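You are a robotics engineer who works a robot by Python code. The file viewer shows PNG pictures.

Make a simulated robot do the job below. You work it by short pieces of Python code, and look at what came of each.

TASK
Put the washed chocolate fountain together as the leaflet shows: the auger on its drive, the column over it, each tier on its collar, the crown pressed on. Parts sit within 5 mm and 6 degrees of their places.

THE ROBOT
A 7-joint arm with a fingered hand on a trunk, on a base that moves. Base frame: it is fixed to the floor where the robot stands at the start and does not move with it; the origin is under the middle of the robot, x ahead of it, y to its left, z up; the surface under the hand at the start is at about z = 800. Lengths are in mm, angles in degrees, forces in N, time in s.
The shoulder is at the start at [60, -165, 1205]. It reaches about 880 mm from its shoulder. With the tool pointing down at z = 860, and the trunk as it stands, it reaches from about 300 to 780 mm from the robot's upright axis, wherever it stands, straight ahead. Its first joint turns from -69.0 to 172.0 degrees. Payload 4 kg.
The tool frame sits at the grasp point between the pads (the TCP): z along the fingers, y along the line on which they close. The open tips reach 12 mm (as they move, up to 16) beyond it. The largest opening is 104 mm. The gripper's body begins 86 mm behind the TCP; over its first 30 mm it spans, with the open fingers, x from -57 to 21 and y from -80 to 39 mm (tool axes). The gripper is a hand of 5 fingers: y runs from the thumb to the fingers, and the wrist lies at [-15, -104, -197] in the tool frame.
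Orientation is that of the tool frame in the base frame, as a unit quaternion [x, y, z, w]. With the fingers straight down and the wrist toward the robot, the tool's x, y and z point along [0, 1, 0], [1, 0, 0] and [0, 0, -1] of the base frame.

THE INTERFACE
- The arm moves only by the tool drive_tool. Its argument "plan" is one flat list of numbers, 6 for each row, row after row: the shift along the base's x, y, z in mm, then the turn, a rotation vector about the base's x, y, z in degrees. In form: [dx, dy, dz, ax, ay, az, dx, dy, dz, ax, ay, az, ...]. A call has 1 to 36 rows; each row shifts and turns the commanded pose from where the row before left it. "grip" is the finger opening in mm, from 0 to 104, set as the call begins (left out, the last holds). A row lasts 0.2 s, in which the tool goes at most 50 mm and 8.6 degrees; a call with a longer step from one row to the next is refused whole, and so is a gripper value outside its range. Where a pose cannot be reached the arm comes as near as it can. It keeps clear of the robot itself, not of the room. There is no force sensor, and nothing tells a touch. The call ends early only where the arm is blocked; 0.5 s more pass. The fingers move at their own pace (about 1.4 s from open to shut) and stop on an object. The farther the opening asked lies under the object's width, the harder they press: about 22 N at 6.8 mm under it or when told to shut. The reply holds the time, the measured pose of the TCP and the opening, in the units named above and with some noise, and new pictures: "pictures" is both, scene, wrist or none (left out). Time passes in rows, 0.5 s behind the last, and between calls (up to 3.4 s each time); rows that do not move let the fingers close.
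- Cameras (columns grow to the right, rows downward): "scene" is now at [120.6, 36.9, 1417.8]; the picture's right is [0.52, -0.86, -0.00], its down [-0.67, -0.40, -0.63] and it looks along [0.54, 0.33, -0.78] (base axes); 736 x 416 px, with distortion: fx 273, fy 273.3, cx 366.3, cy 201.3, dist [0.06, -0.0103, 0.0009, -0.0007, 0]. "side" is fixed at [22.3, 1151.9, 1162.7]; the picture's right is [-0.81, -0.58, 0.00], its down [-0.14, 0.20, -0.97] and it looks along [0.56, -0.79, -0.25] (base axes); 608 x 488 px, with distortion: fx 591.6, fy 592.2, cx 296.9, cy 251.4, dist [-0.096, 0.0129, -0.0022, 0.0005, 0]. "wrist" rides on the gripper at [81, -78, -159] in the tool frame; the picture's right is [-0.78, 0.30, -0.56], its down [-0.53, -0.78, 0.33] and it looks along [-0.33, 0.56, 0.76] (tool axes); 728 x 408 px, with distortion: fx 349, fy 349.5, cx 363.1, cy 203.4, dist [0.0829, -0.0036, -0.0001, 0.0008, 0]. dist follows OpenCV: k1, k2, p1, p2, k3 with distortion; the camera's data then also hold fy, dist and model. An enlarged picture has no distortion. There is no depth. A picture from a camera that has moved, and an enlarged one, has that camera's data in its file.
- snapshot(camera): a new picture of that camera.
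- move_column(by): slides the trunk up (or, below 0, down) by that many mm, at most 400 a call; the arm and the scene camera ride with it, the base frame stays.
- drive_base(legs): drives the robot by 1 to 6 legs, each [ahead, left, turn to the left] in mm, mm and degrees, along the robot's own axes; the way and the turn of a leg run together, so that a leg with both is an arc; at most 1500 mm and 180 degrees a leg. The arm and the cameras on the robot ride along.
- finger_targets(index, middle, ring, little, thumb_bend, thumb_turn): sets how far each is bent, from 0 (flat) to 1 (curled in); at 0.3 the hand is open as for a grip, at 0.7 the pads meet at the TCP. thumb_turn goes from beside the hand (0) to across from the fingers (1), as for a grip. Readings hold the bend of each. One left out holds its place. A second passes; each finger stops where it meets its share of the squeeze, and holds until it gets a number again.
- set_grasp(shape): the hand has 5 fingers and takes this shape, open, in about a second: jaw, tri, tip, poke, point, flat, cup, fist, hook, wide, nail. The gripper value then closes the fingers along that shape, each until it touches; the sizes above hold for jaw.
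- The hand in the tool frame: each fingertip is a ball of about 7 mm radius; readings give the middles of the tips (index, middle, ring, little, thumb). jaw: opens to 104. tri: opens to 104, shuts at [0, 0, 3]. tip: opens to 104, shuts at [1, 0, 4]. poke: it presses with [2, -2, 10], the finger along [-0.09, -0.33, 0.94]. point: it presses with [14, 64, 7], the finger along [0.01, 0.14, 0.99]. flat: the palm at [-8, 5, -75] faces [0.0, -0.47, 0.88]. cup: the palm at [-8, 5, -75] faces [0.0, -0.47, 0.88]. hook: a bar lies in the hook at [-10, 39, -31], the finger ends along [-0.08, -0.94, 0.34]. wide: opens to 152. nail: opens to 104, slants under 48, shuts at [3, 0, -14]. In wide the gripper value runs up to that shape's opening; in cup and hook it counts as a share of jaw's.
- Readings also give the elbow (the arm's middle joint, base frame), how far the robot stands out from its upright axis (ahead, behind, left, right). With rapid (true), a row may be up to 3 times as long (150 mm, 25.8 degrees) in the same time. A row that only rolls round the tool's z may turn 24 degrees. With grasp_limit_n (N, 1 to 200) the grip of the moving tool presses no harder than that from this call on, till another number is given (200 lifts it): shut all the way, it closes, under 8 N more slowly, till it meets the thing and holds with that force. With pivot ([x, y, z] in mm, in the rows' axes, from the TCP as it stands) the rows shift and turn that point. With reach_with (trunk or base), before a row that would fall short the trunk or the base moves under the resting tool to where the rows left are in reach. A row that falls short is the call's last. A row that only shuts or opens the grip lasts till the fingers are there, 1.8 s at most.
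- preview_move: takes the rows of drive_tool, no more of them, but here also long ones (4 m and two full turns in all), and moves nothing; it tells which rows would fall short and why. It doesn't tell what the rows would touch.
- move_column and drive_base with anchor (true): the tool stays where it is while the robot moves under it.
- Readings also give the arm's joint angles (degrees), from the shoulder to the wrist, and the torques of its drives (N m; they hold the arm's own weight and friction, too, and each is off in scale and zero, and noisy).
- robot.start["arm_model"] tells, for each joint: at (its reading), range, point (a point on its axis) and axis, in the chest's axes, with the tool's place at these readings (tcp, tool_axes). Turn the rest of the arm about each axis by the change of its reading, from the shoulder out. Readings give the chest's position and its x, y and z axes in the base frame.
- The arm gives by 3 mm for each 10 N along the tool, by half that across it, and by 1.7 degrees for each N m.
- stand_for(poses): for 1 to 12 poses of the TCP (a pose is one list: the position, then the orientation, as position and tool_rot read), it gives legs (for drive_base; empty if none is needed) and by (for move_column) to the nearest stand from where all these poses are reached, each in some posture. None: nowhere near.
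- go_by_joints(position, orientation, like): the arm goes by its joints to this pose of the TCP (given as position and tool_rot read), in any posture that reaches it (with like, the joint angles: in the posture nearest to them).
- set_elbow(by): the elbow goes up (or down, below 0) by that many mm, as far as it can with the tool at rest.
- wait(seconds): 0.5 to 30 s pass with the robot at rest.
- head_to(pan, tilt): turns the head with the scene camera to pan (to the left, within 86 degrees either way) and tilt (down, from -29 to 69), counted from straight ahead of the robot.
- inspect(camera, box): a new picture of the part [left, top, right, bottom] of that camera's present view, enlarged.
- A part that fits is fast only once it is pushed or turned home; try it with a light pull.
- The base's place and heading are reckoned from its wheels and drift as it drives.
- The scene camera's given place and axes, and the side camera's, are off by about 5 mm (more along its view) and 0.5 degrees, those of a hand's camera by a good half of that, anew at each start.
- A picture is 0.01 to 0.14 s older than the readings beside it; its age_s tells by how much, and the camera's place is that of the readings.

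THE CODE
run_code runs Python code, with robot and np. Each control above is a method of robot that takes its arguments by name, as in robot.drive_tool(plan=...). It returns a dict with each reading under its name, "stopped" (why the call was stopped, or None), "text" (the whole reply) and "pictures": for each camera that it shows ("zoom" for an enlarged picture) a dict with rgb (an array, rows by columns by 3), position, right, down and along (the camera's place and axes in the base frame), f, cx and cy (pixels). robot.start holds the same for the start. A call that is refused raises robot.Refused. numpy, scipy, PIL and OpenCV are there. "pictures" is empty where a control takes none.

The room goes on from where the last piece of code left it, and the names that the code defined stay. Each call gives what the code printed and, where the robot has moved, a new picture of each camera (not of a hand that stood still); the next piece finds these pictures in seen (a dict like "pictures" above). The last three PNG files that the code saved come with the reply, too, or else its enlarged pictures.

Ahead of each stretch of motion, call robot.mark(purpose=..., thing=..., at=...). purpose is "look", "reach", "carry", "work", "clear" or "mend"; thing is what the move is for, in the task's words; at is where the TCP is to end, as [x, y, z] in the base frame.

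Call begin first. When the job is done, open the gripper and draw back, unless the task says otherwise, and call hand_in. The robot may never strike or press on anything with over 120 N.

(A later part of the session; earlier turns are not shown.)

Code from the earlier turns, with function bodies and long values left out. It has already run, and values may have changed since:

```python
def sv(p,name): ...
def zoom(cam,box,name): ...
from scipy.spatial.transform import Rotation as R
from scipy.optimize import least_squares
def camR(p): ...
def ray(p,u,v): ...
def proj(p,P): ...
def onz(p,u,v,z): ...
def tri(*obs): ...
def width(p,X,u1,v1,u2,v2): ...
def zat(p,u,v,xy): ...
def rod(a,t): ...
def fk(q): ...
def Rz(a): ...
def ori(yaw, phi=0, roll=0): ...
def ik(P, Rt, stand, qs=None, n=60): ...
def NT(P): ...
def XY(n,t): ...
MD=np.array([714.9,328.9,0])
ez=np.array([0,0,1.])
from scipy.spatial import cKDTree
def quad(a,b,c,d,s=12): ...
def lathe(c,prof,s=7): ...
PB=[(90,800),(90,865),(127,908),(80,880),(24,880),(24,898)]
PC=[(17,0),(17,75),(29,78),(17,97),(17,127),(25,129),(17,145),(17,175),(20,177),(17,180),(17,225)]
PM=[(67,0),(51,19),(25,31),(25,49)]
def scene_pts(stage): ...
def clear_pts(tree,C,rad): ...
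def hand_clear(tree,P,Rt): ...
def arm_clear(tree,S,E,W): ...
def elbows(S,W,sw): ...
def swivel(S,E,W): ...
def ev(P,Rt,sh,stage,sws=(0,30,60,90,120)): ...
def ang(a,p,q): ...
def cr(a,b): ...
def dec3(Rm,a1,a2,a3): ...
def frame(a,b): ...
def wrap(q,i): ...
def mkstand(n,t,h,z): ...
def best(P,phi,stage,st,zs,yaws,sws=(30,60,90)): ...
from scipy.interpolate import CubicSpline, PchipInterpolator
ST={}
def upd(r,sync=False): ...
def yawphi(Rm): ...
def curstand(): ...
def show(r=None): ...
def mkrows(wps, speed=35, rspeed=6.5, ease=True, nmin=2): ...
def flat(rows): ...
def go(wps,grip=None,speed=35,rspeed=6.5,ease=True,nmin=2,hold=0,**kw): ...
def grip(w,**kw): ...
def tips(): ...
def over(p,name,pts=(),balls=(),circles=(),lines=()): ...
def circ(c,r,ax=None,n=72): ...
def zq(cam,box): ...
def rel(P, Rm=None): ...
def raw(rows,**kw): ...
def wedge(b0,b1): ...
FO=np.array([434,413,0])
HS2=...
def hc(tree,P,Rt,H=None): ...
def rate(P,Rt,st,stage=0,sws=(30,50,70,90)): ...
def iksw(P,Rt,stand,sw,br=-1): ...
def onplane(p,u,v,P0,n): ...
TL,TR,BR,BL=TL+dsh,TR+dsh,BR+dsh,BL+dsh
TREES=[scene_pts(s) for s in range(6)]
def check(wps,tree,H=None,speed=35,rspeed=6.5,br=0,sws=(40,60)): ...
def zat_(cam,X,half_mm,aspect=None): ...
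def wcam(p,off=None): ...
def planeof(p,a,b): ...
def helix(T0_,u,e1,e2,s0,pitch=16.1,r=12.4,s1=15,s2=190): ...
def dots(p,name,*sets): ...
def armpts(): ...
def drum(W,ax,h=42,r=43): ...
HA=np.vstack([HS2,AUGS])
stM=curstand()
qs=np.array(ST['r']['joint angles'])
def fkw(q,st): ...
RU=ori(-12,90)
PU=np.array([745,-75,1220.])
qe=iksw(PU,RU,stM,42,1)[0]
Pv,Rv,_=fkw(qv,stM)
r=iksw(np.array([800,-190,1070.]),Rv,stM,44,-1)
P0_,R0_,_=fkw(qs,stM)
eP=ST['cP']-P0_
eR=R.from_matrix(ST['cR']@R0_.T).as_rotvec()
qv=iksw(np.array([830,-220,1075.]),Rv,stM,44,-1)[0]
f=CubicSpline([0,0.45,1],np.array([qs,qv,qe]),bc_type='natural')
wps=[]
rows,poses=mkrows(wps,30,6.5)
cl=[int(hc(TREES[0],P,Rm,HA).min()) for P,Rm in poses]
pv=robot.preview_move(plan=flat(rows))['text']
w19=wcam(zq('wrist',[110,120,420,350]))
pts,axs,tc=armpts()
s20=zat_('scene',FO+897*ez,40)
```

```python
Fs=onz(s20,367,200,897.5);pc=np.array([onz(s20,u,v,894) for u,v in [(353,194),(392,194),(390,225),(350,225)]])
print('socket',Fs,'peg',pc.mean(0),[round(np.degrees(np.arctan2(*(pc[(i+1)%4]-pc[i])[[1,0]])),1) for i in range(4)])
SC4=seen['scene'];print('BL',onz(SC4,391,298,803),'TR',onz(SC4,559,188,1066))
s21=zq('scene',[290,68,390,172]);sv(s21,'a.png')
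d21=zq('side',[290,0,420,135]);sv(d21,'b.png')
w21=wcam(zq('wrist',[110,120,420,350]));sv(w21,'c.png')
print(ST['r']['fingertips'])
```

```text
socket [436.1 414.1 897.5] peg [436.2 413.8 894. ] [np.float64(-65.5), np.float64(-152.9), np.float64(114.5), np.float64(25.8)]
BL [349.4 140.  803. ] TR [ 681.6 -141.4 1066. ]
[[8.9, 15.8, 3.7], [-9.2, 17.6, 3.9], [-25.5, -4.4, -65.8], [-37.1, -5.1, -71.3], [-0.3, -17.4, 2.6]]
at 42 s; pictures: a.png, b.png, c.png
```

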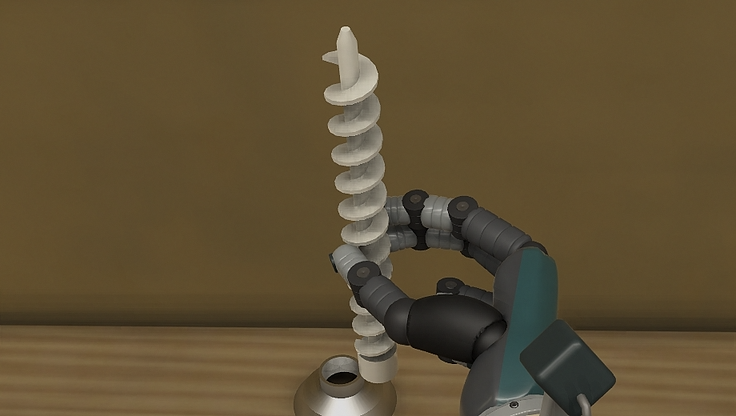

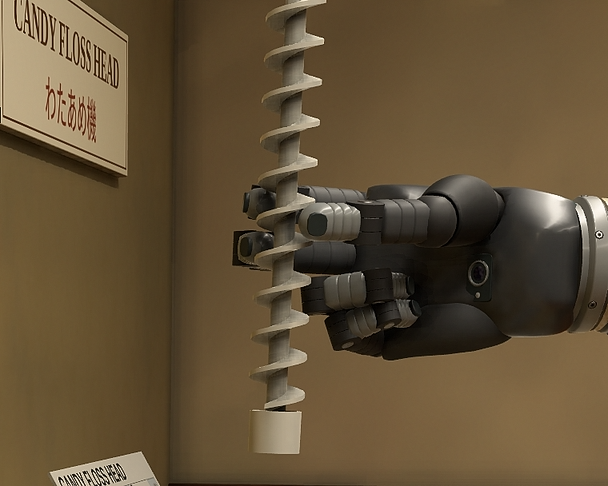

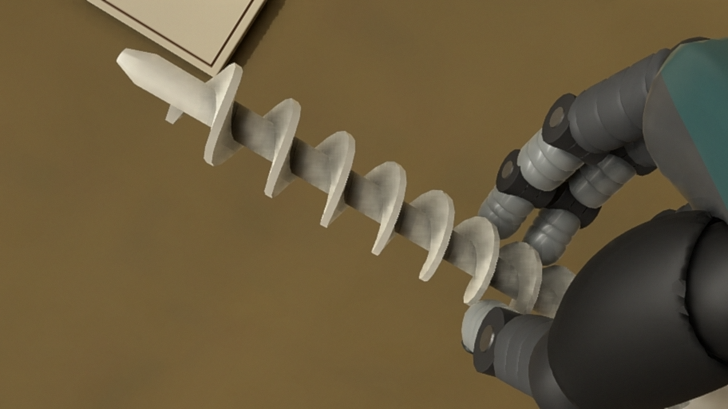

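```python
def axis_from(planes):
    N=np.array([n for o,n in planes]);u=np.linalg.svd(N)[2][-1];return u*np.sign(u[2]),np.degrees(N@u)
pl=[planeof(s21,(346,29),(378,370)),planeof(d21,(295.5,25),(275.5,432)),planeof(w21,(121,58),(510,272))]
for ks in ([0,1],[1,2],[0,2],[0,1,2]):
    u,res=axis_from([pl[k] for k in ks]);print(ks,'world deg',np.degrees(u[:2]),'tool deg',np.degrees(ST['R'].T@u)[1:],res)
print('wall corner plane tilt',np.degrees(planeof(d21,(175,0),(169,470))[1][2]))
X,e=tri((s21,346,29),(w21,121,58));print('tip tool',ST['R'].T@(X-ST['P']),e)
X,e=tri((s21,378,370),(d21,275,452));print('hub tool',ST['R'].T@(X-ST['P']),e)
T=tips();over(d21,'a.png',balls=T[[0,1,4]]);over(s21,'b.png',balls=T[[0,1,4]])
```

```text
[0, 1] world deg [-1.3 -1.1] tool deg [-1.1 -1.6] [-0.  0.]
[1, 2] world deg [-2.   0.2] tool deg [-2.1 -0.5] [0. 0.]
[0, 2] world deg [-4.4 -3. ] tool deg [-3.7 -4.1] [-0. -0.]
[0, 1, 2] world deg [-1.8 -0.7] tool deg [-1.7 -1.3] [-0.6  0.3  0.7]
wall corner plane tilt 0.2493330477667026
tip tool [116.2  -4.3  -1.1] [0.0, 0.0]
hub tool [-95.6  -0.1   5. ] [0.1, 0.1]
at 42 s; pictures: a.png, b.png
```

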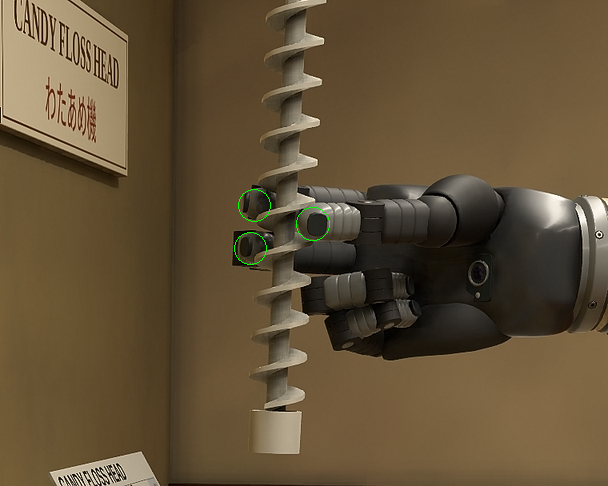

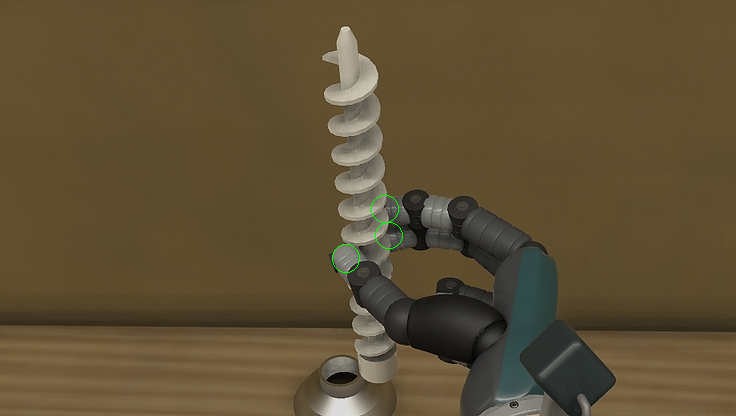

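```python
FO=np.array([436.1,413.9,0]);dsh=np.array([-2.8,4,0])+np.array([1,0,0]);TL,TR,BR,BL=TL+dsh,TR+dsh,BR+dsh,BL+dsh
LEAF=np.vstack([quad(TL,TR,BR,BL,5),wedge(84,333)]);TREES=[scene_pts(s) for s in range(6)]
def upright(Rn,u_tool):
    u=Rn@(np.array(u_tool)/np.linalg.norm(u_tool));v=np.cross(u,ez);return R.from_rotvec(v/np.linalg.norm(v)*np.arcsin(np.linalg.norm(v))).as_matrix()@Rn
UT=np.array([1,np.radians(-1.2),np.radians(-1.6)]);HUB=np.array([-95.6,0,5.])
RP=upright(ori(5.3,90),UT)
PH=FO+912*ez-RP@HUB;print(PH)
wps=[(PH+[4,-2,110],RP),(PH,RP)]
rows,poses=check(wps,TREES[1],HS2,speed=28)
st=curstand()
for P,Rm in poses[3:]+[(PH-31*ez,RP)]:
    o=[]
    for sw in (30,45,60):
        r=iksw(P,Rm,st,sw,1);k=np.linspace(0,1,12)[:,None];C=r[3]+(r[4]-r[3])*k
        o.append((r[0][4:].round().astype(int).tolist(),int((TREES[1].query(C)[0]-np.array([50,50,50,48,42,38,38,38,38,40,40,48])).min())))
    print(P,o)
```

```text
[ 438.3  411.8 1007.7]
rows 11 hand clear [100, 95, 90, 84, 75, 66, 60, 56, 47, 39, 36]
every row is in reach
[ 458.1  391.7 1167.9] [([159, 29, -46], 106), ([148, 35, -24], 106), ([143, 42, -7], 106)]
[ 448.   403.8 1145.1] [([158, 24, -45], 92), ([145, 30, -21], 92), ([139, 38, -4], 92)]
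[ 442.4  409.7 1118.7] [([153, 20, -40], 80), ([138, 27, -15], 80), ([133, 35, 2], 80)]
[ 440.6  410.7 1091. ] [([141, 17, -30], 69), ([129, 25, -6], 69), ([126, 35, 8], 69)]
[ 439.3  411.3 1063.2] [([126, 14, -15], 58), ([118, 24, 4], 58), ([118, 34, 15], 58)]
[ 438.6  411.6 1035.5] [([107, 13, 5], 46), ([107, 24, 15], 46), ([111, 34, 22], 46)]
[ 438.3  411.8 1016.9] [([92, 13, 19], 39), ([100, 24, 22], 39), ([106, 34, 27], 39)]
[ 438.3  411.8 1007.7] [([85, 13, 25], 35), ([96, 24, 26], 35), ([104, 34, 29], 35)]
[438.3 411.8 976.7] [([65, 16, 46], 24), ([84, 25, 38], 24), ([95, 35, 38], 24)]
at 42 s; pictures: scene, wrist, side
```

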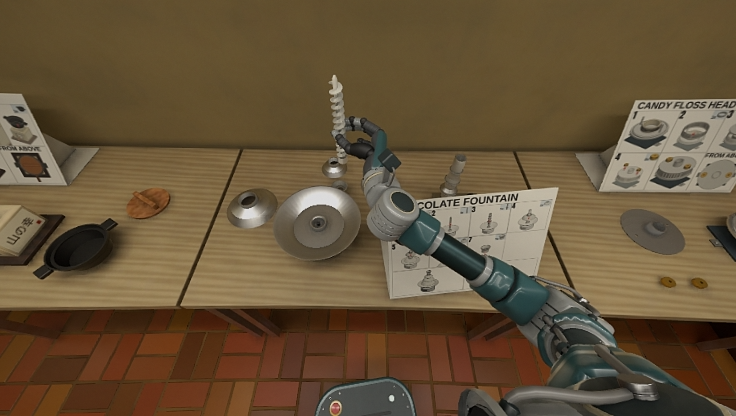

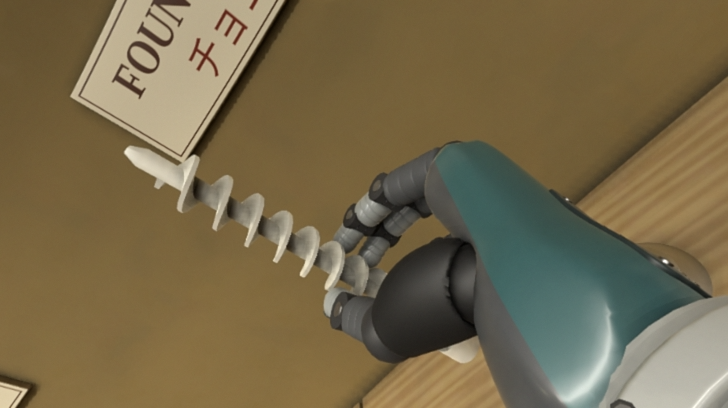

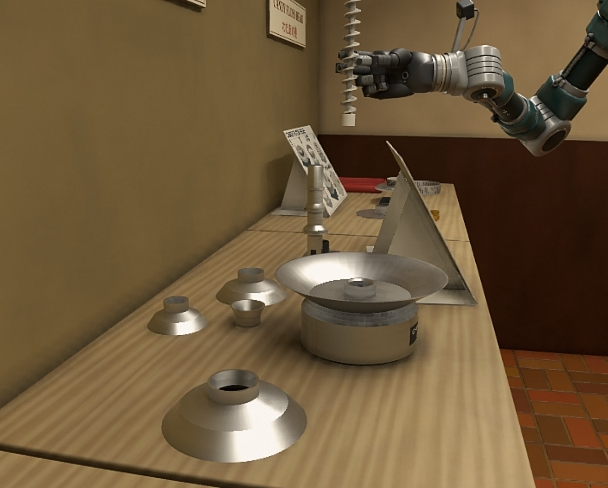

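```python
wps=[(PH+[4,-2,110],RP),(PH-3*ez,RP)]
go(wps,speed=28,hold=2);print(ST['r']['fingertips'])
s22=zat_('scene',FO+905*ez,36);sv(s22,'a.png')
d22=zat_('side',FO+905*ez,30);sv(d22,'b.png')
d23=zat_('side',FO+1000*ez+[-20,-40,0],135);sv(d23,'c.png')
```

```text
t 45.0 stop None P [ 438.9  410.9 1006. ] cmd [ 438.3  411.8 1004.7] ypr [-37.2  88.2  42.4] grip 17.2
  q [  0.8  -0.6 -17.5  84.4 109.   -8.7 -19.8] sw -0 elbow [148.1, -38.6, 1045.1] stand [  -4.8   48.2   32.4 1383.7] tq [9.66, -2.78, 0.75, 8.11, -0.1, 0.05, -0.1]
[[8.9, 15.8, 3.7], [-9.2, 17.6, 3.9], [-25.5, -4.4, -65.8], [-37.1, -5.1, -71.3], [-0.3, -17.4, 2.6]]
at 45 s; pictures: scene, wrist, side, a.png, b.png, c.png
```

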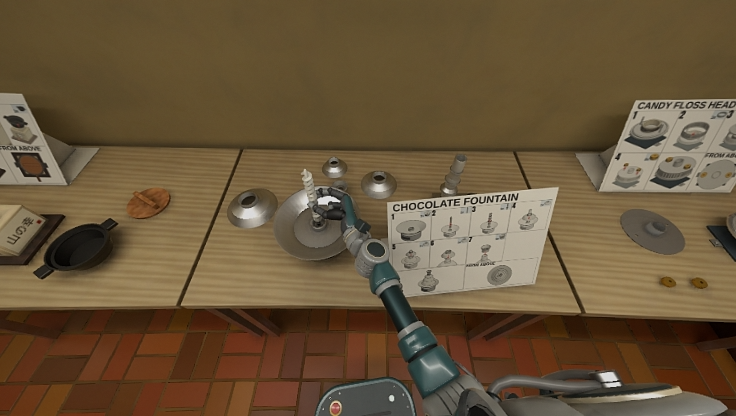

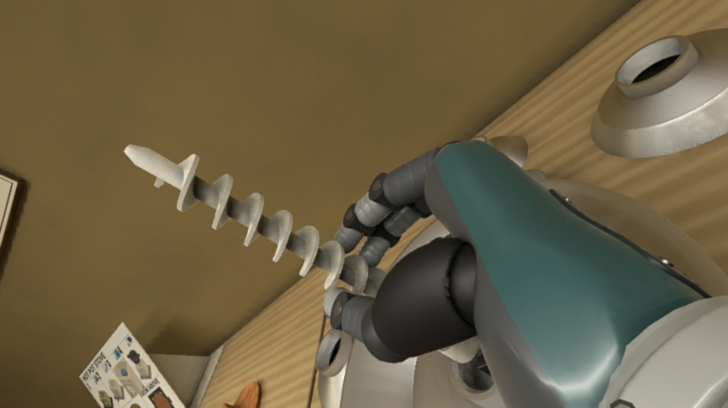

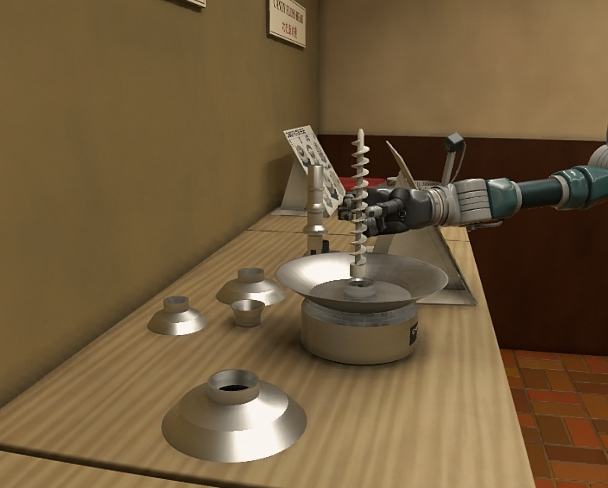

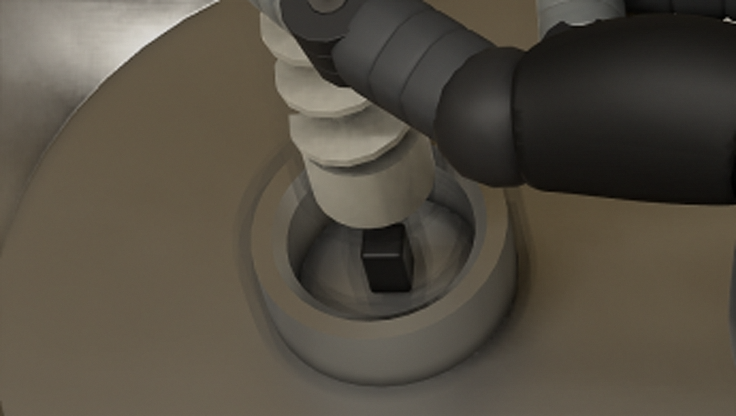

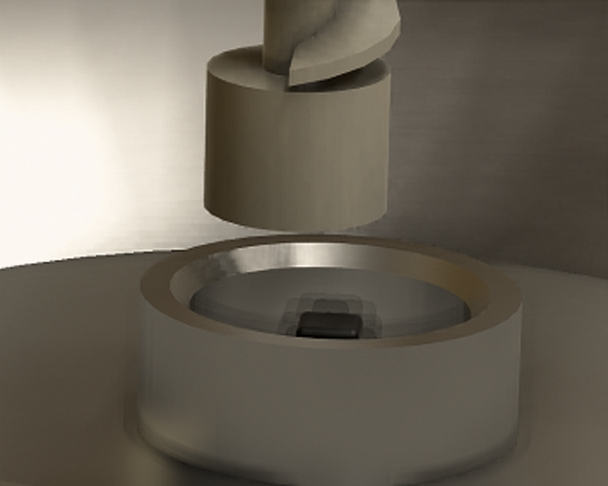

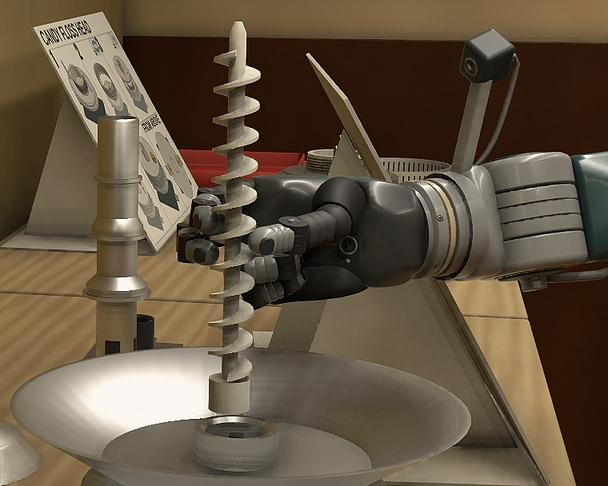

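```python
def fitc(obs,c0,r0,fix_r=False,ax=None,fixz=False):
    # obs: list of (picture,[(u,v),...]) edge points of one level circle
    def res(x):
        c=np.array([x[0],x[1],c0[2] if fixz else x[2]]);C=circ(c,r0 if fix_r else x[3],ax,720);out=[]
        for p,pts in obs:
            uv=proj(p,C);sc=((c-p['position'])@p['along'])/p['f']
            for q in pts:
                d=np.linalg.norm(uv-q,axis=1);i=d.argmin();t=uv[(i+1)%720]-uv[i-1];t/=np.linalg.norm(t);e=np.array(q)-uv[i]
                out.append((t[0]*e[1]-t[1]*e[0])*sc)
        return np.array(out)
    s=least_squares(res,[*c0,r0],diff_step=1e-5);return (np.array([s.x[0],s.x[1],c0[2] if fixz else s.x[2]])),round(s.x[3],2),round(float(np.sqrt(np.mean(s.fun**2))),2)
def P2(x): return np.array2string(np.array(x),precision=2)
so=fitc([(s22,[(251,235),(265,295),(320,333),(370,337),(430,322),(480,285),(505,235),(280,166)]),(d22,[(141,290),(523,295),(332,235),(332,348),(200,249),(460,251),(200,332),(460,335)])],FO+897.5*ez,23.8)
hb=fitc([(s22,[(316,196),(335,219),(370,229),(405,220),(428,198),(434,178)]),(d22,[(204,205),(387,209),(295,233),(240,226),(350,229)])],FO+910*ez,11.3,True)
print(P2(so[0]),so[1:],P2(hb[0]),hb[1:],'hub-socket',P2(hb[0]-so[0]))
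over(s22,'a.png',circles=[(so[0],so[1]),(hb[0],11.3)],pts=[so[0]-3.4*ez]);over(d22,'b.png',circles=[(so[0],so[1]),(hb[0],11.3)],pts=[so[0]-3.4*ez])
s23=zq('scene',[280,160,345,240]);sv(s23,'c.png')
```

```text
[433.97 413.23 899.43] (np.float64(23.45), 0.82) [438.62 414.5  910.04] (np.float64(11.3), 0.78) hub-socket [ 4.65  1.27 10.61]
at 45 s; pictures: a.png, b.png, c.png
```

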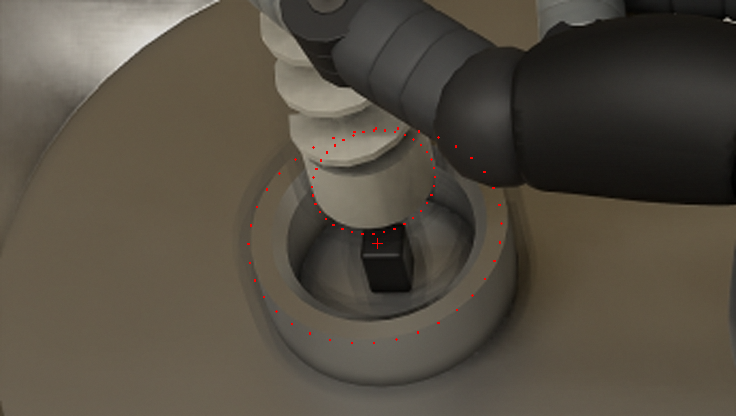

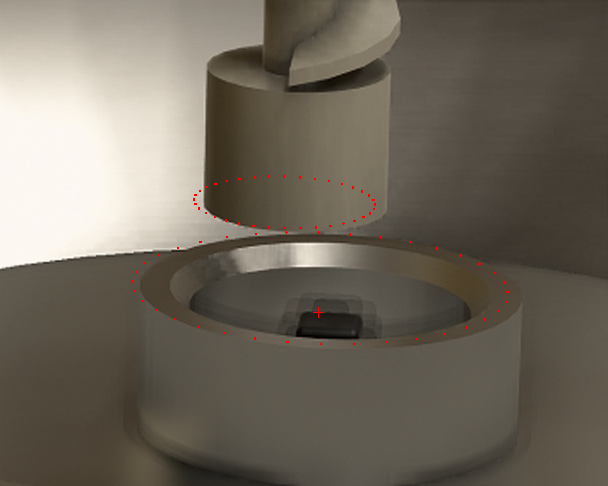

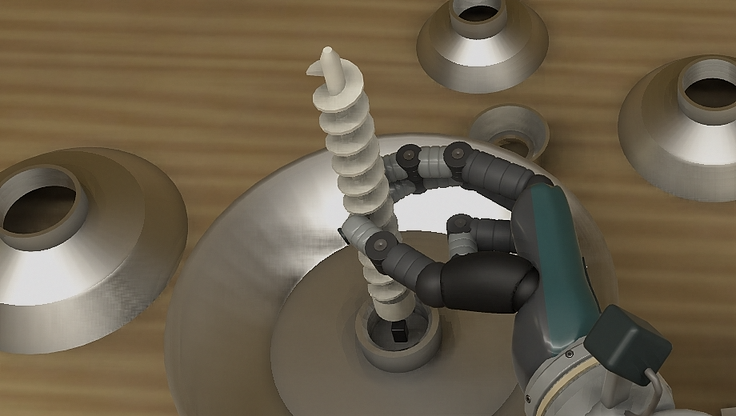

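```python
def align(p,pts,c,r):
    cc,rr,e=fitc([(p,pts)],np.array(c,float),r,True,fixz=True) if abs(p['along'][2])>0.5 else (None,0,0)
    def res(x):
        q=dict(p);q['position']=p['position']+x[0]*p['right']+x[1]*p['down'];uv=proj(q,circ(c,x[2],None,720));out=[]
        for w in pts:
            d=np.linalg.norm(uv-w,axis=1);i=d.argmin();t=uv[(i+1)%720]-uv[i-1];t/=np.linalg.norm(t);e=np.array(w)-uv[i];out.append(t[0]*e[1]-t[1]*e[0])
        return np.array(out)
    s=least_squares(res,[0.01,0.01,r],diff_step=None,x_scale=1,method='lm',jac=lambda x:np.array([(res(x+d)-res(x-d))/0.1 for d in np.eye(3)*0.05]).T)
    off=s.x[0]*p['right']+s.x[1]*p['down'];print('  align',P2(s.x),'rms px %.1f'%np.sqrt(np.mean(s.fun**2)));return off
def sh(p,off): q=dict(p);q['position']=p['position']+off;return q
SOC=FO+897.5*ez
oS=align(s22,[(251,235),(265,295),(320,333),(370,337),(430,322),(480,285),(505,235),(280,166)],SOC,23.8)
oD=align(d22,[(141,290),(523,295),(332,235),(332,348),(200,249),(460,251),(200,332),(460,335)],SOC,23.8)
a,b=sh(s22,oS),sh(d22,oD)
hb=fitc([(a,[(316,196),(335,219),(370,229),(405,220),(428,198),(434,178)]),(b,[(204,205),(387,209),(295,233),(240,226),(350,229)])],FO+910*ez,11.3,True)
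print('hub-socket',P2(hb[0]-SOC),hb[1:])
print('peg',P2(tri((a,384,239),(b,330,322))[0]-SOC))
tp,e=tri((sh(s23,oS),327.5,49),(sh(d23,oD),238.5,22));print('tip-hub',P2(tp-hb[0]),e)
over(a,'a.png',circles=[(SOC,23.8),(hb[0],11.3)],pts=[SOC-3.4*ez]);over(b,'b.png',circles=[(SOC,23.8),(hb[0],11.3)],pts=[SOC-3.4*ez])
# flight start (seen from the side) and flight end (seen from above)
P=onz(b,290,87,hb[0][2]+17.5);print('flight start az',np.degrees(np.arctan2(*(P-hb[0])[[1,0]])),np.degrees(np.arctan2(*(b['position']-hb[0])[[1,0]])))
P=onz(sh(s23,oS),306,73,tp[2]-15.5);print('flight end',P-tp,np.degrees(np.arctan2(*(P-tp)[[1,0]])))
```

```text
align [ 0.37  0.36 23.87] rms px 1.3
  align [-3.7   1.22 23.94] rms px 1.9
hub-socket [ 4.46  1.46 10.45] (np.float64(11.3), 0.16)
peg [ 0.34 -0.5  -4.38]
tip-hub [  0.09  -0.25 213.37] [0.6, 0.6]
flight start az 108.79546743249524 119.3446908068606
flight end [ -6.3  10.8 -15.5] 120.2306968160907
at 45 s; pictures: a.png, b.png
```

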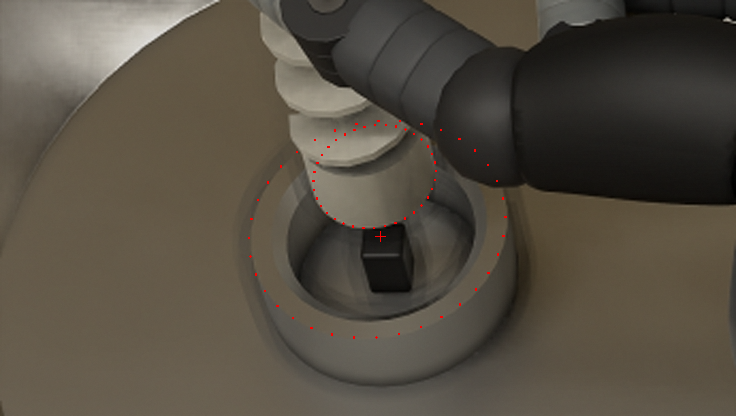

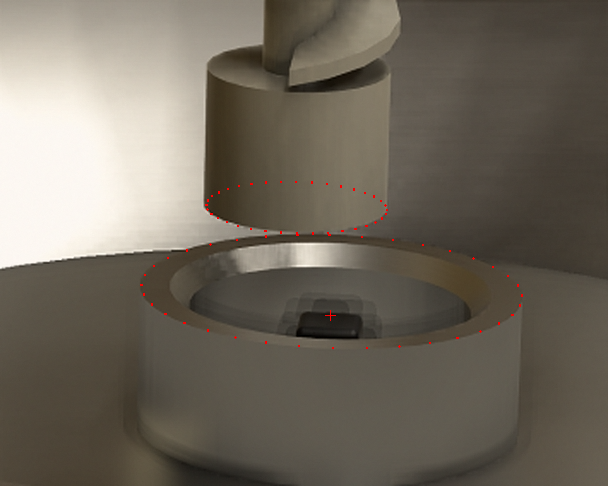

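```python
c=ST['cP'].copy();dxy=np.array([-4.4,-1.6,0])
go([(c+dxy*0.85-4*ez,ST['cR']),(c+dxy-10.5*ez,ST['cR'])],speed=6,hold=1)
s24=zat_('scene',FO+905*ez,36);sv(s24,'a.png')
d24=zat_('side',FO+905*ez,30);sv(d24,'b.png')
w24=wcam(zq('wrist',[430,330,520,408]));sv(w24,'c.png')
```

```text
t 46.4 stop None P [434.2 407.9 994.8] cmd [433.9 410.2 994.2] ypr [-37.2  88.2  42.4] grip 17.2
  q [ -0.1  -2.4 -15.6  82.8 113.8 -11.  -26.9] sw -3 elbow [134.9, -34.4, 1044.0] stand [  -4.8   48.2   32.4 1383.7] tq [8.71, -3.95, 1.09, 7.67, -0.15, -0.2, -0.16]
at 46 s; pictures: scene, wrist, side, a.png, b.png, c.png
```

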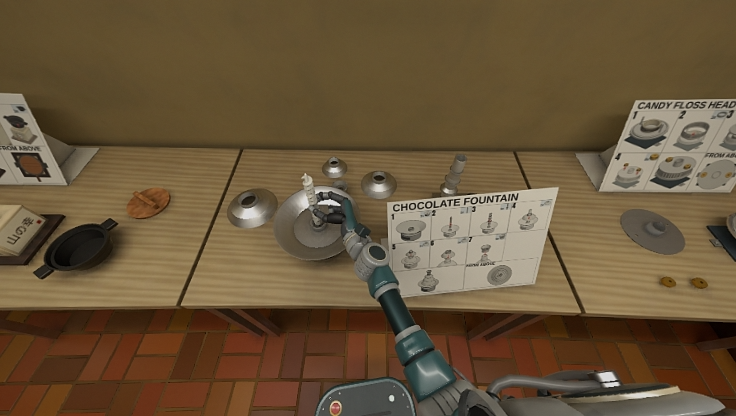

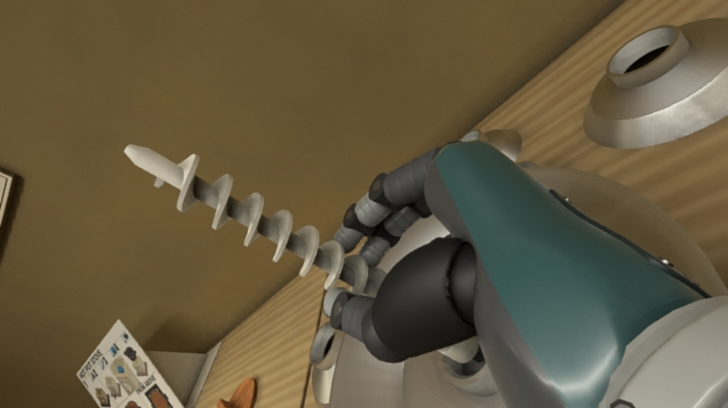

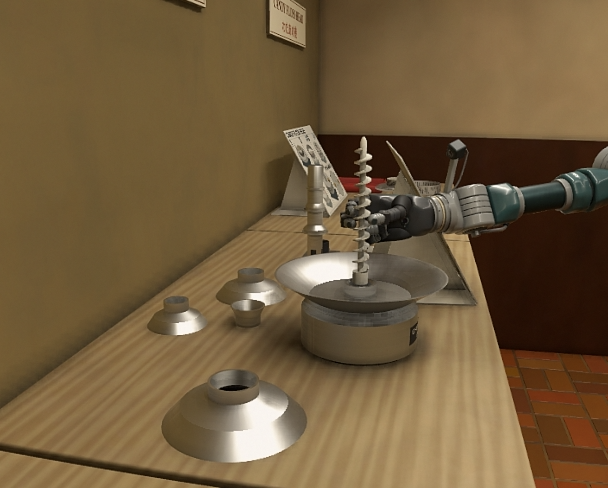

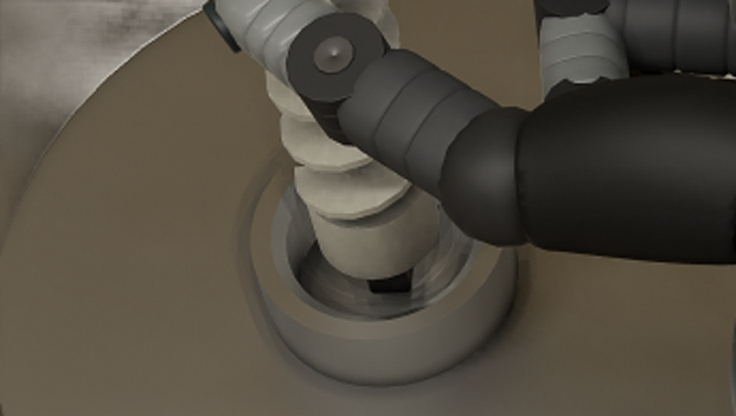

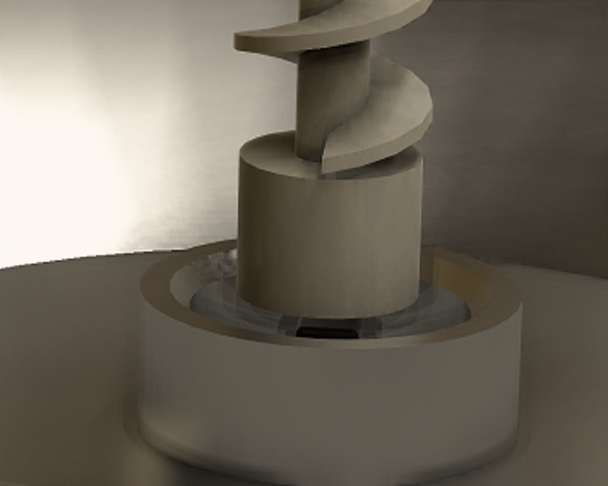

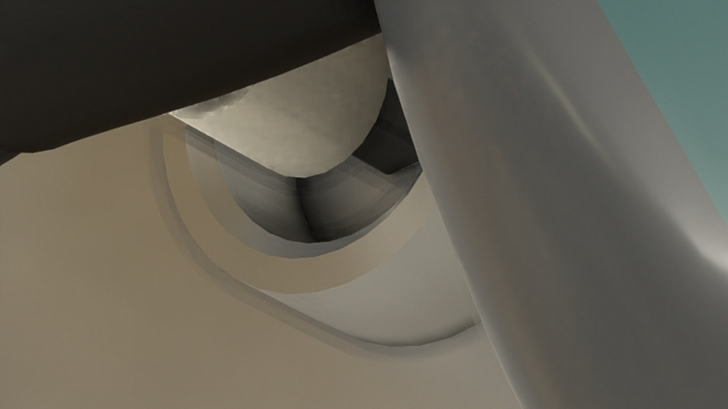

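```python
a,b=dict(s24),dict(d24)
oS=align(s24,[(251,235),(265,295),(320,333),(370,337),(430,322),(480,285),(501,250),(280,166)],SOC,23.8)
a,b=sh(s24,oS),sh(d24,oD)
hb=fitc([(a,[(320,246),(340,270),(375,279),(410,270),(433,248),(439,228)]),(b,[(237,291),(420,295),(328,318),(273,312),(383,315)])],FO+897*ez,11.3,True)
print('hub-socket',P2(hb[0]-SOC),hb[1:])
e=hb[0]-SOC-np.array([0.15,-0.25,0]);e[2]=0
c=ST['cP'].copy()
go([(c-e-1.5*ez,ST['cR']),(c-e-9*ez,ST['cR'])],speed=3,hold=1)
print(ST['r']['fingertips'])
s25=zat_('scene',FO+905*ez,36);sv(s25,'a.png')
d25=zat_('side',FO+905*ez,30);sv(d25,'b.png')
w25=wcam(zq('wrist',[110,120,420,350]));sv(w25,'c.png')
```

```text
align [ 0.33  0.42 23.86] rms px 1.3
hub-socket [ 0.38 -0.13 -0.35] (np.float64(11.3), 0.12)
t 47.9 stop None P [432.8 408.8 985. ] cmd [433.7 410.  985.2] ypr [-37.2  88.2  42.4] grip 17.2
  q [  0.2  -2.2 -15.9  80.8 122.6 -11.6 -35.6] sw -3 elbow [134.7, -33.4, 1045.1] stand [  -4.9   48.2   32.4 1383.8] tq [9.51, -3.78, 1.37, 7.68, -0.13, -0.36, -0.22]
[[8.9, 15.8, 3.7], [-9.2, 17.6, 3.9], [-25.5, -4.4, -65.8], [-37.1, -5.1, -71.3], [-0.3, -17.4, 2.6]]
at 48 s; pictures: scene, wrist, side, a.png, b.png, c.png
```

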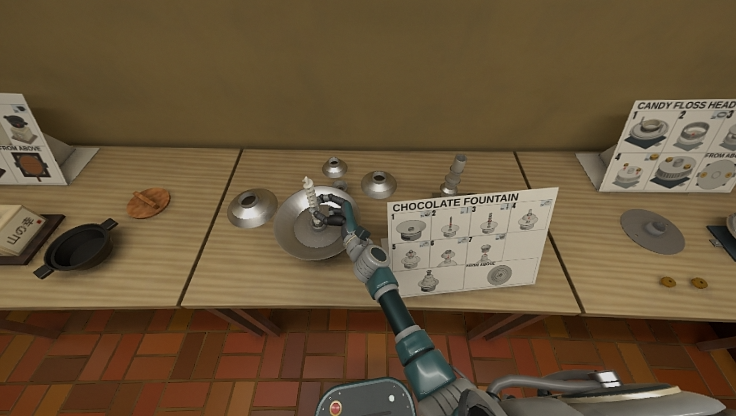

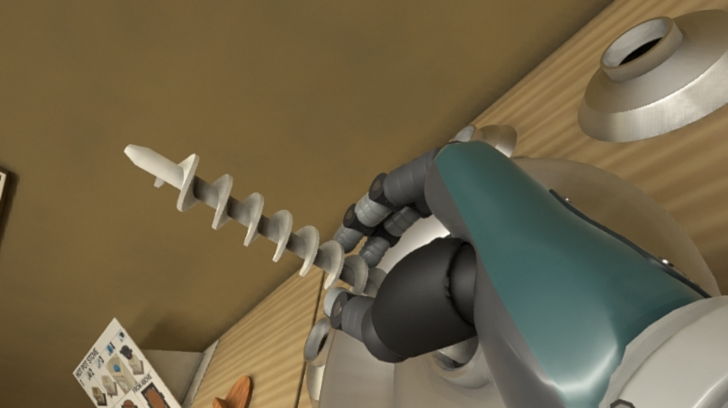

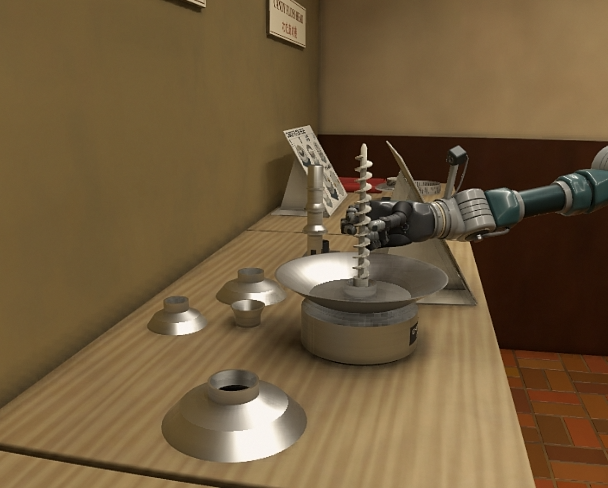

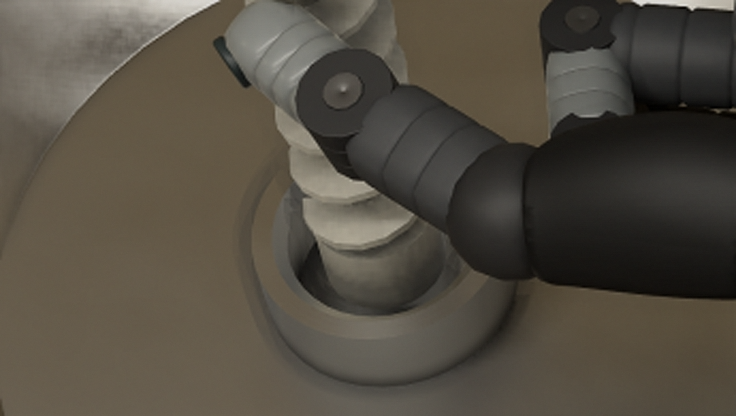

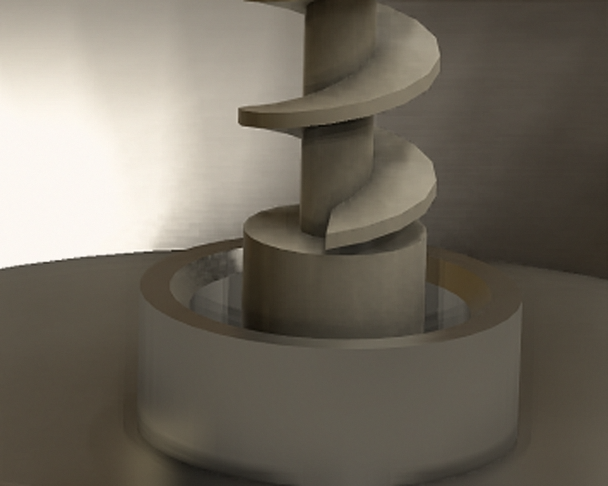

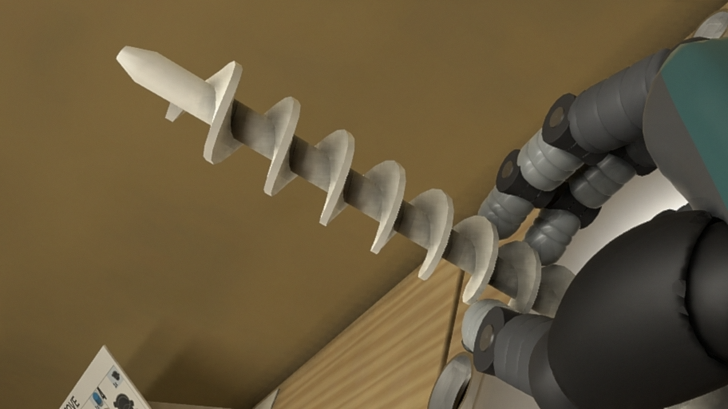

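```python
c=ST['cP'].copy()
go([(c+np.array([0.3,0.2,-8.5]),ST['cR'])],speed=3,hold=1)
print(ST['r']['fingertips'])
d26=zat_('side',FO+905*ez,30);sv(d26,'b.png')
w26=wcam(zq('wrist',[110,120,420,350]));sv(w26,'c.png')
```

```text
t 49.5 stop None P [433.1 410.2 976.5] cmd [434.  410.2 976.7] ypr [-34.3  88.3  39.4] grip 17.9
  q [  0.8  -1.4 -17.2  78.9 133.5 -11.7 -45.6] sw -1 elbow [144.4, -33.5, 1043.3] stand [  -4.8   48.3   32.4 1384.1] tq [9.39, -3.47, 0.79, 6.45, -0.15, -0.52, -0.1]
[[7.7, 16.4, 4.5], [-7.0, 16.3, 3.5], [-25.5, -4.4, -65.8], [-37.1, -5.1, -71.3], [-0.3, -17.4, 2.6]]
at 50 s; pictures: scene, wrist, side, b.png, c.png
```

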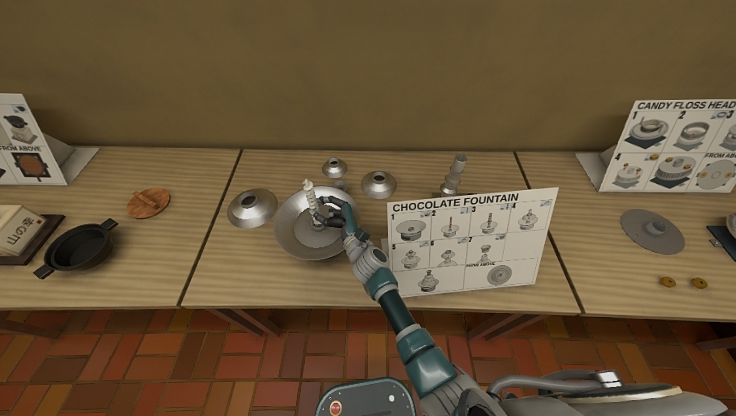

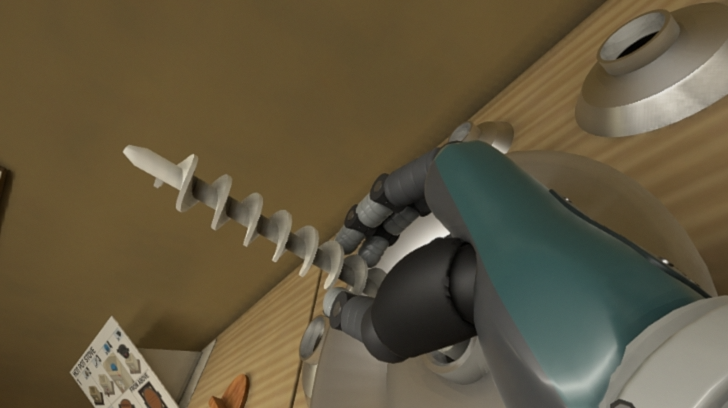

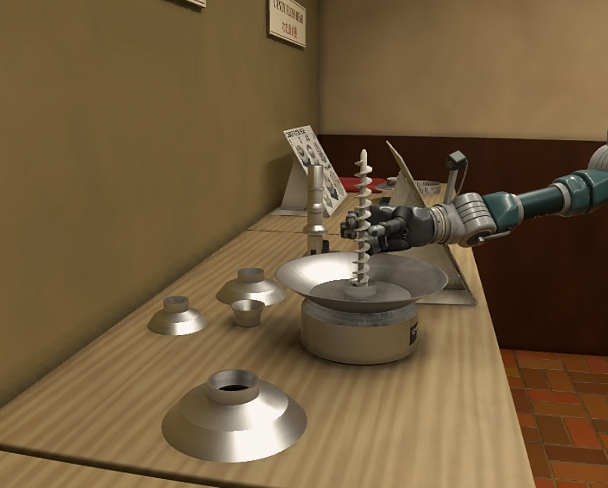

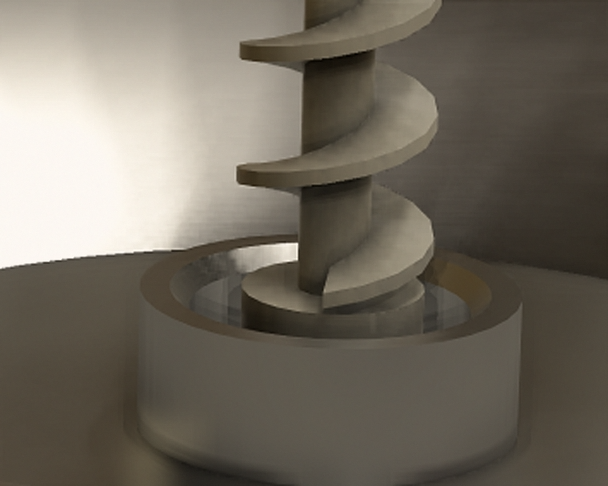

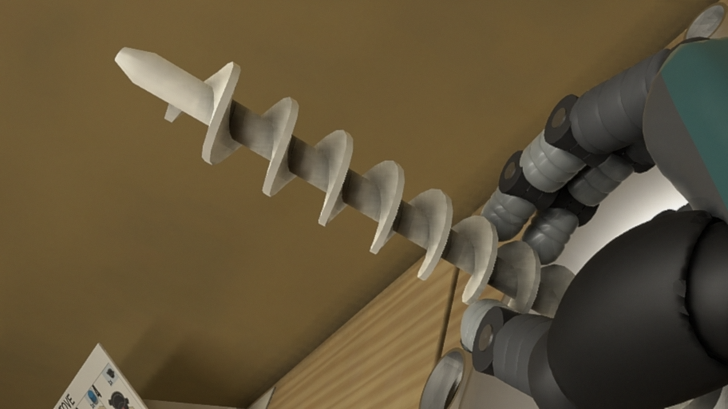

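```python
robot.mark(purpose='clear',thing='auger',at=[430,370,1160])
grip(72)
d27=zat_('side',FO+1000*ez+[-20,-40,0],135);sv(d27,'a.png')
s27=zq('scene',[280,160,345,240]);sv(s27,'b.png')
s28=zq('scene',[425,145,490,205]);sv(s28,'c.png')
```

```text
t 51.2 stop None P [433.2 410.2 976.6] cmd [434.  410.2 976.7] ypr [-34.7  88.2  39.8] grip 71.5
  q [  0.9  -1.3 -17.3  78.9 133.5 -11.6 -45.4] sw -1 elbow [144.4, -33.5, 1043.3] stand [  -4.9   48.2   32.4 1384.1] tq [8.97, -3.24, 1.33, 6.98, -0.1, -0.44, -0.18]
  tips [[8.4, 42.4, 4.1], [-7.8, 43.1, 4.7], [-25.8, -6.8, -56.4], [-36.3, -6.9, -63.1], [0.5, -43.4, 2.7]] [0.43, 0.43, 0.95, 0.97, 0.42, 0.99]
at 51 s; pictures: scene, wrist, side, a.png, b.png, c.png
```

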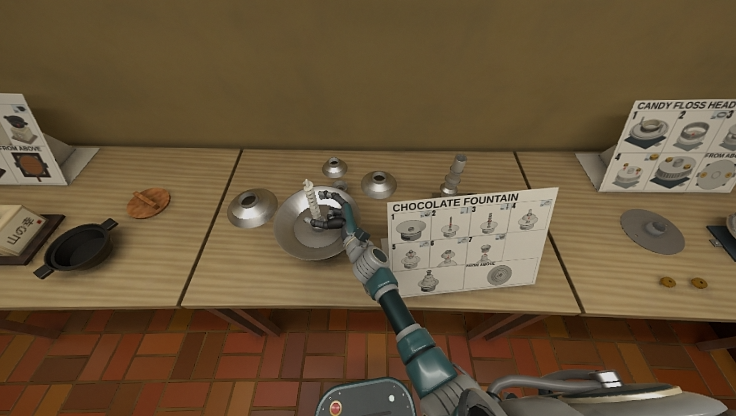

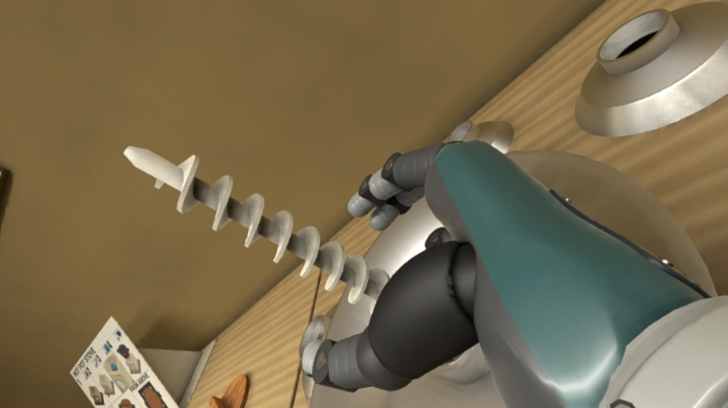

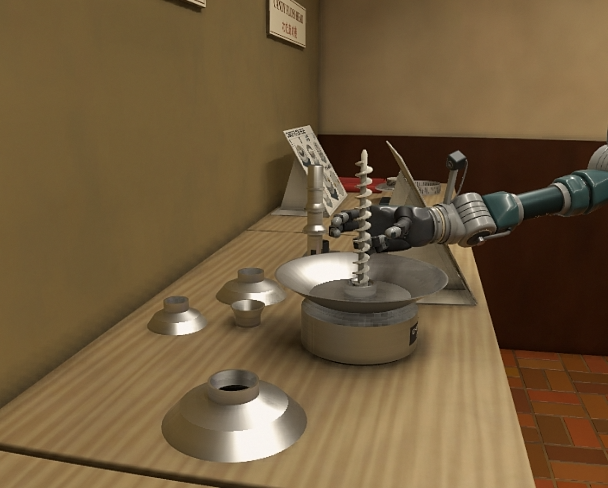

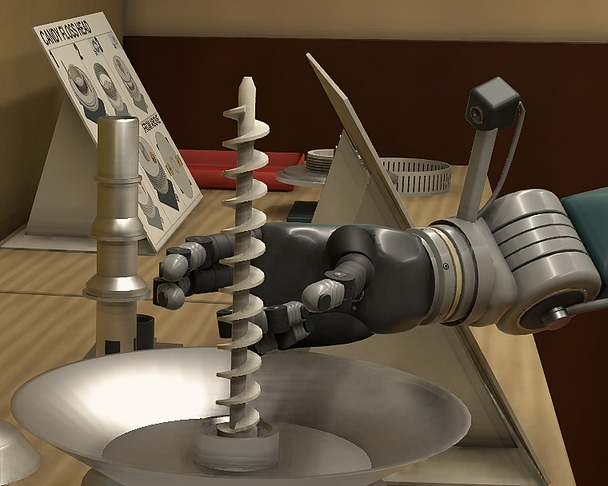

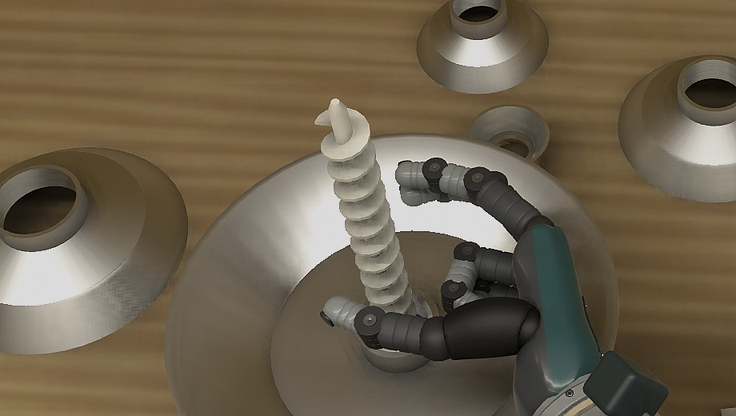

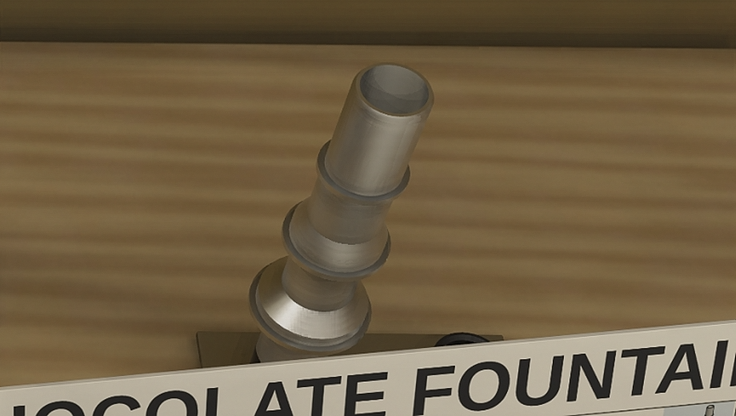

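```python
COL=onz(s28,394,90,1025.5);print(COL, tri((s28,394,90),(sh(d27,oD),117.5,118)));COL[2]=0
AUGP=lathe(FO,[(13,880),(13,1080),(2,1094)])
TC=cKDTree(np.vstack([LEAF,lathe(FO,PB),AUGP,lathe(COL+800*ez,PC),lathe(MD+800*ez,PM)]))
c=ST['cP'].copy();Rc=ST['cR'];RT=ori(38,0)
dR=R.from_matrix(RT@Rc.T).as_rotvec();print(np.degrees(np.linalg.norm(dR)))
rk=lambda k:R.from_rotvec(dR*k).as_matrix()@Rc
wps=[(c+[-4,-16,30],Rc),(c+[-2,-30,120],rk(0.05)),(c+[60,-75,190],rk(0.35)),(np.array([650,185,1165.]),rk(0.82)),(COL+1062*ez,RT)]
H3=HS2.copy();H3[10]=[0,-50,-18,10];H3[11:14,1]+=6;H3[12,1]=55;H3=np.vstack([H3,[[0,-44,3,8],[9,43,4,8],[-9,43,4,8],[-26,0,-32,9]]])
rows,poses=check(wps,TC,H3,speed=38,rspeed=7)
st=curstand()
for P,Rm in poses[::2]:
    print(P,[(lambda r:(r[0][4:].round().astype(int).tolist(),int(arm_clear(TC,*r[2:]))))(iksw(P,Rm,st,sw,-1)) for sw in (0,30)])
```

```text
[ 732.9   92.6 1025.5] (array([ 732.9,   92.4, 1025.1]), [0.4, 0.4])
93.4038227724474
rows 21 hand clear [17, 17, 20, 23, 40, 59, 75, 92, 107, 116, 107, 103, 107, 113, 119, 122, 116, 89, 59, 42, 35]
every row is in reach
[432.1 403.7 986.7] [([125, -10, -36], 29), ([-110, -15, -140], 29)]
[ 430.3  387.8 1044.3] [([63, -12, 26], 56), ([-63, -12, 173], 56)]
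[ 436.   374.3 1114.7] [([33, -30, 53], 93), ([-3, -22, 110], 93)]
[ 464.8  355.  1154. ] [([30, -53, 48], 123), ([23, -41, 80], 123)]
[ 499.   331.2 1166.7] [([30, -69, 39], 150), ([34, -55, 64], 152)]
[ 540.5  294.2 1166.5] [([30, -82, 28], 157), ([41, -67, 49], 166)]
[ 588.3  247.9 1166.1] [([28, -91, 15], 154), ([44, -76, 35], 172)]
[ 639.2  196.3 1165.3] [([25, -96, 1], 146), ([44, -83, 20], 173)]
[ 685.   147.5 1142.7] [([21, -94, -12], 141), ([42, -83, 6], 169)]
[ 718.2  109.9 1090.3] [([18, -87, -23], 127), ([39, -78, -5], 145)]
[ 732.9   92.6 1062. ] [([18, -83, -27], 115), ([38, -74, -10], 127)]
at 51 s; pictures: scene, wrist, side
```

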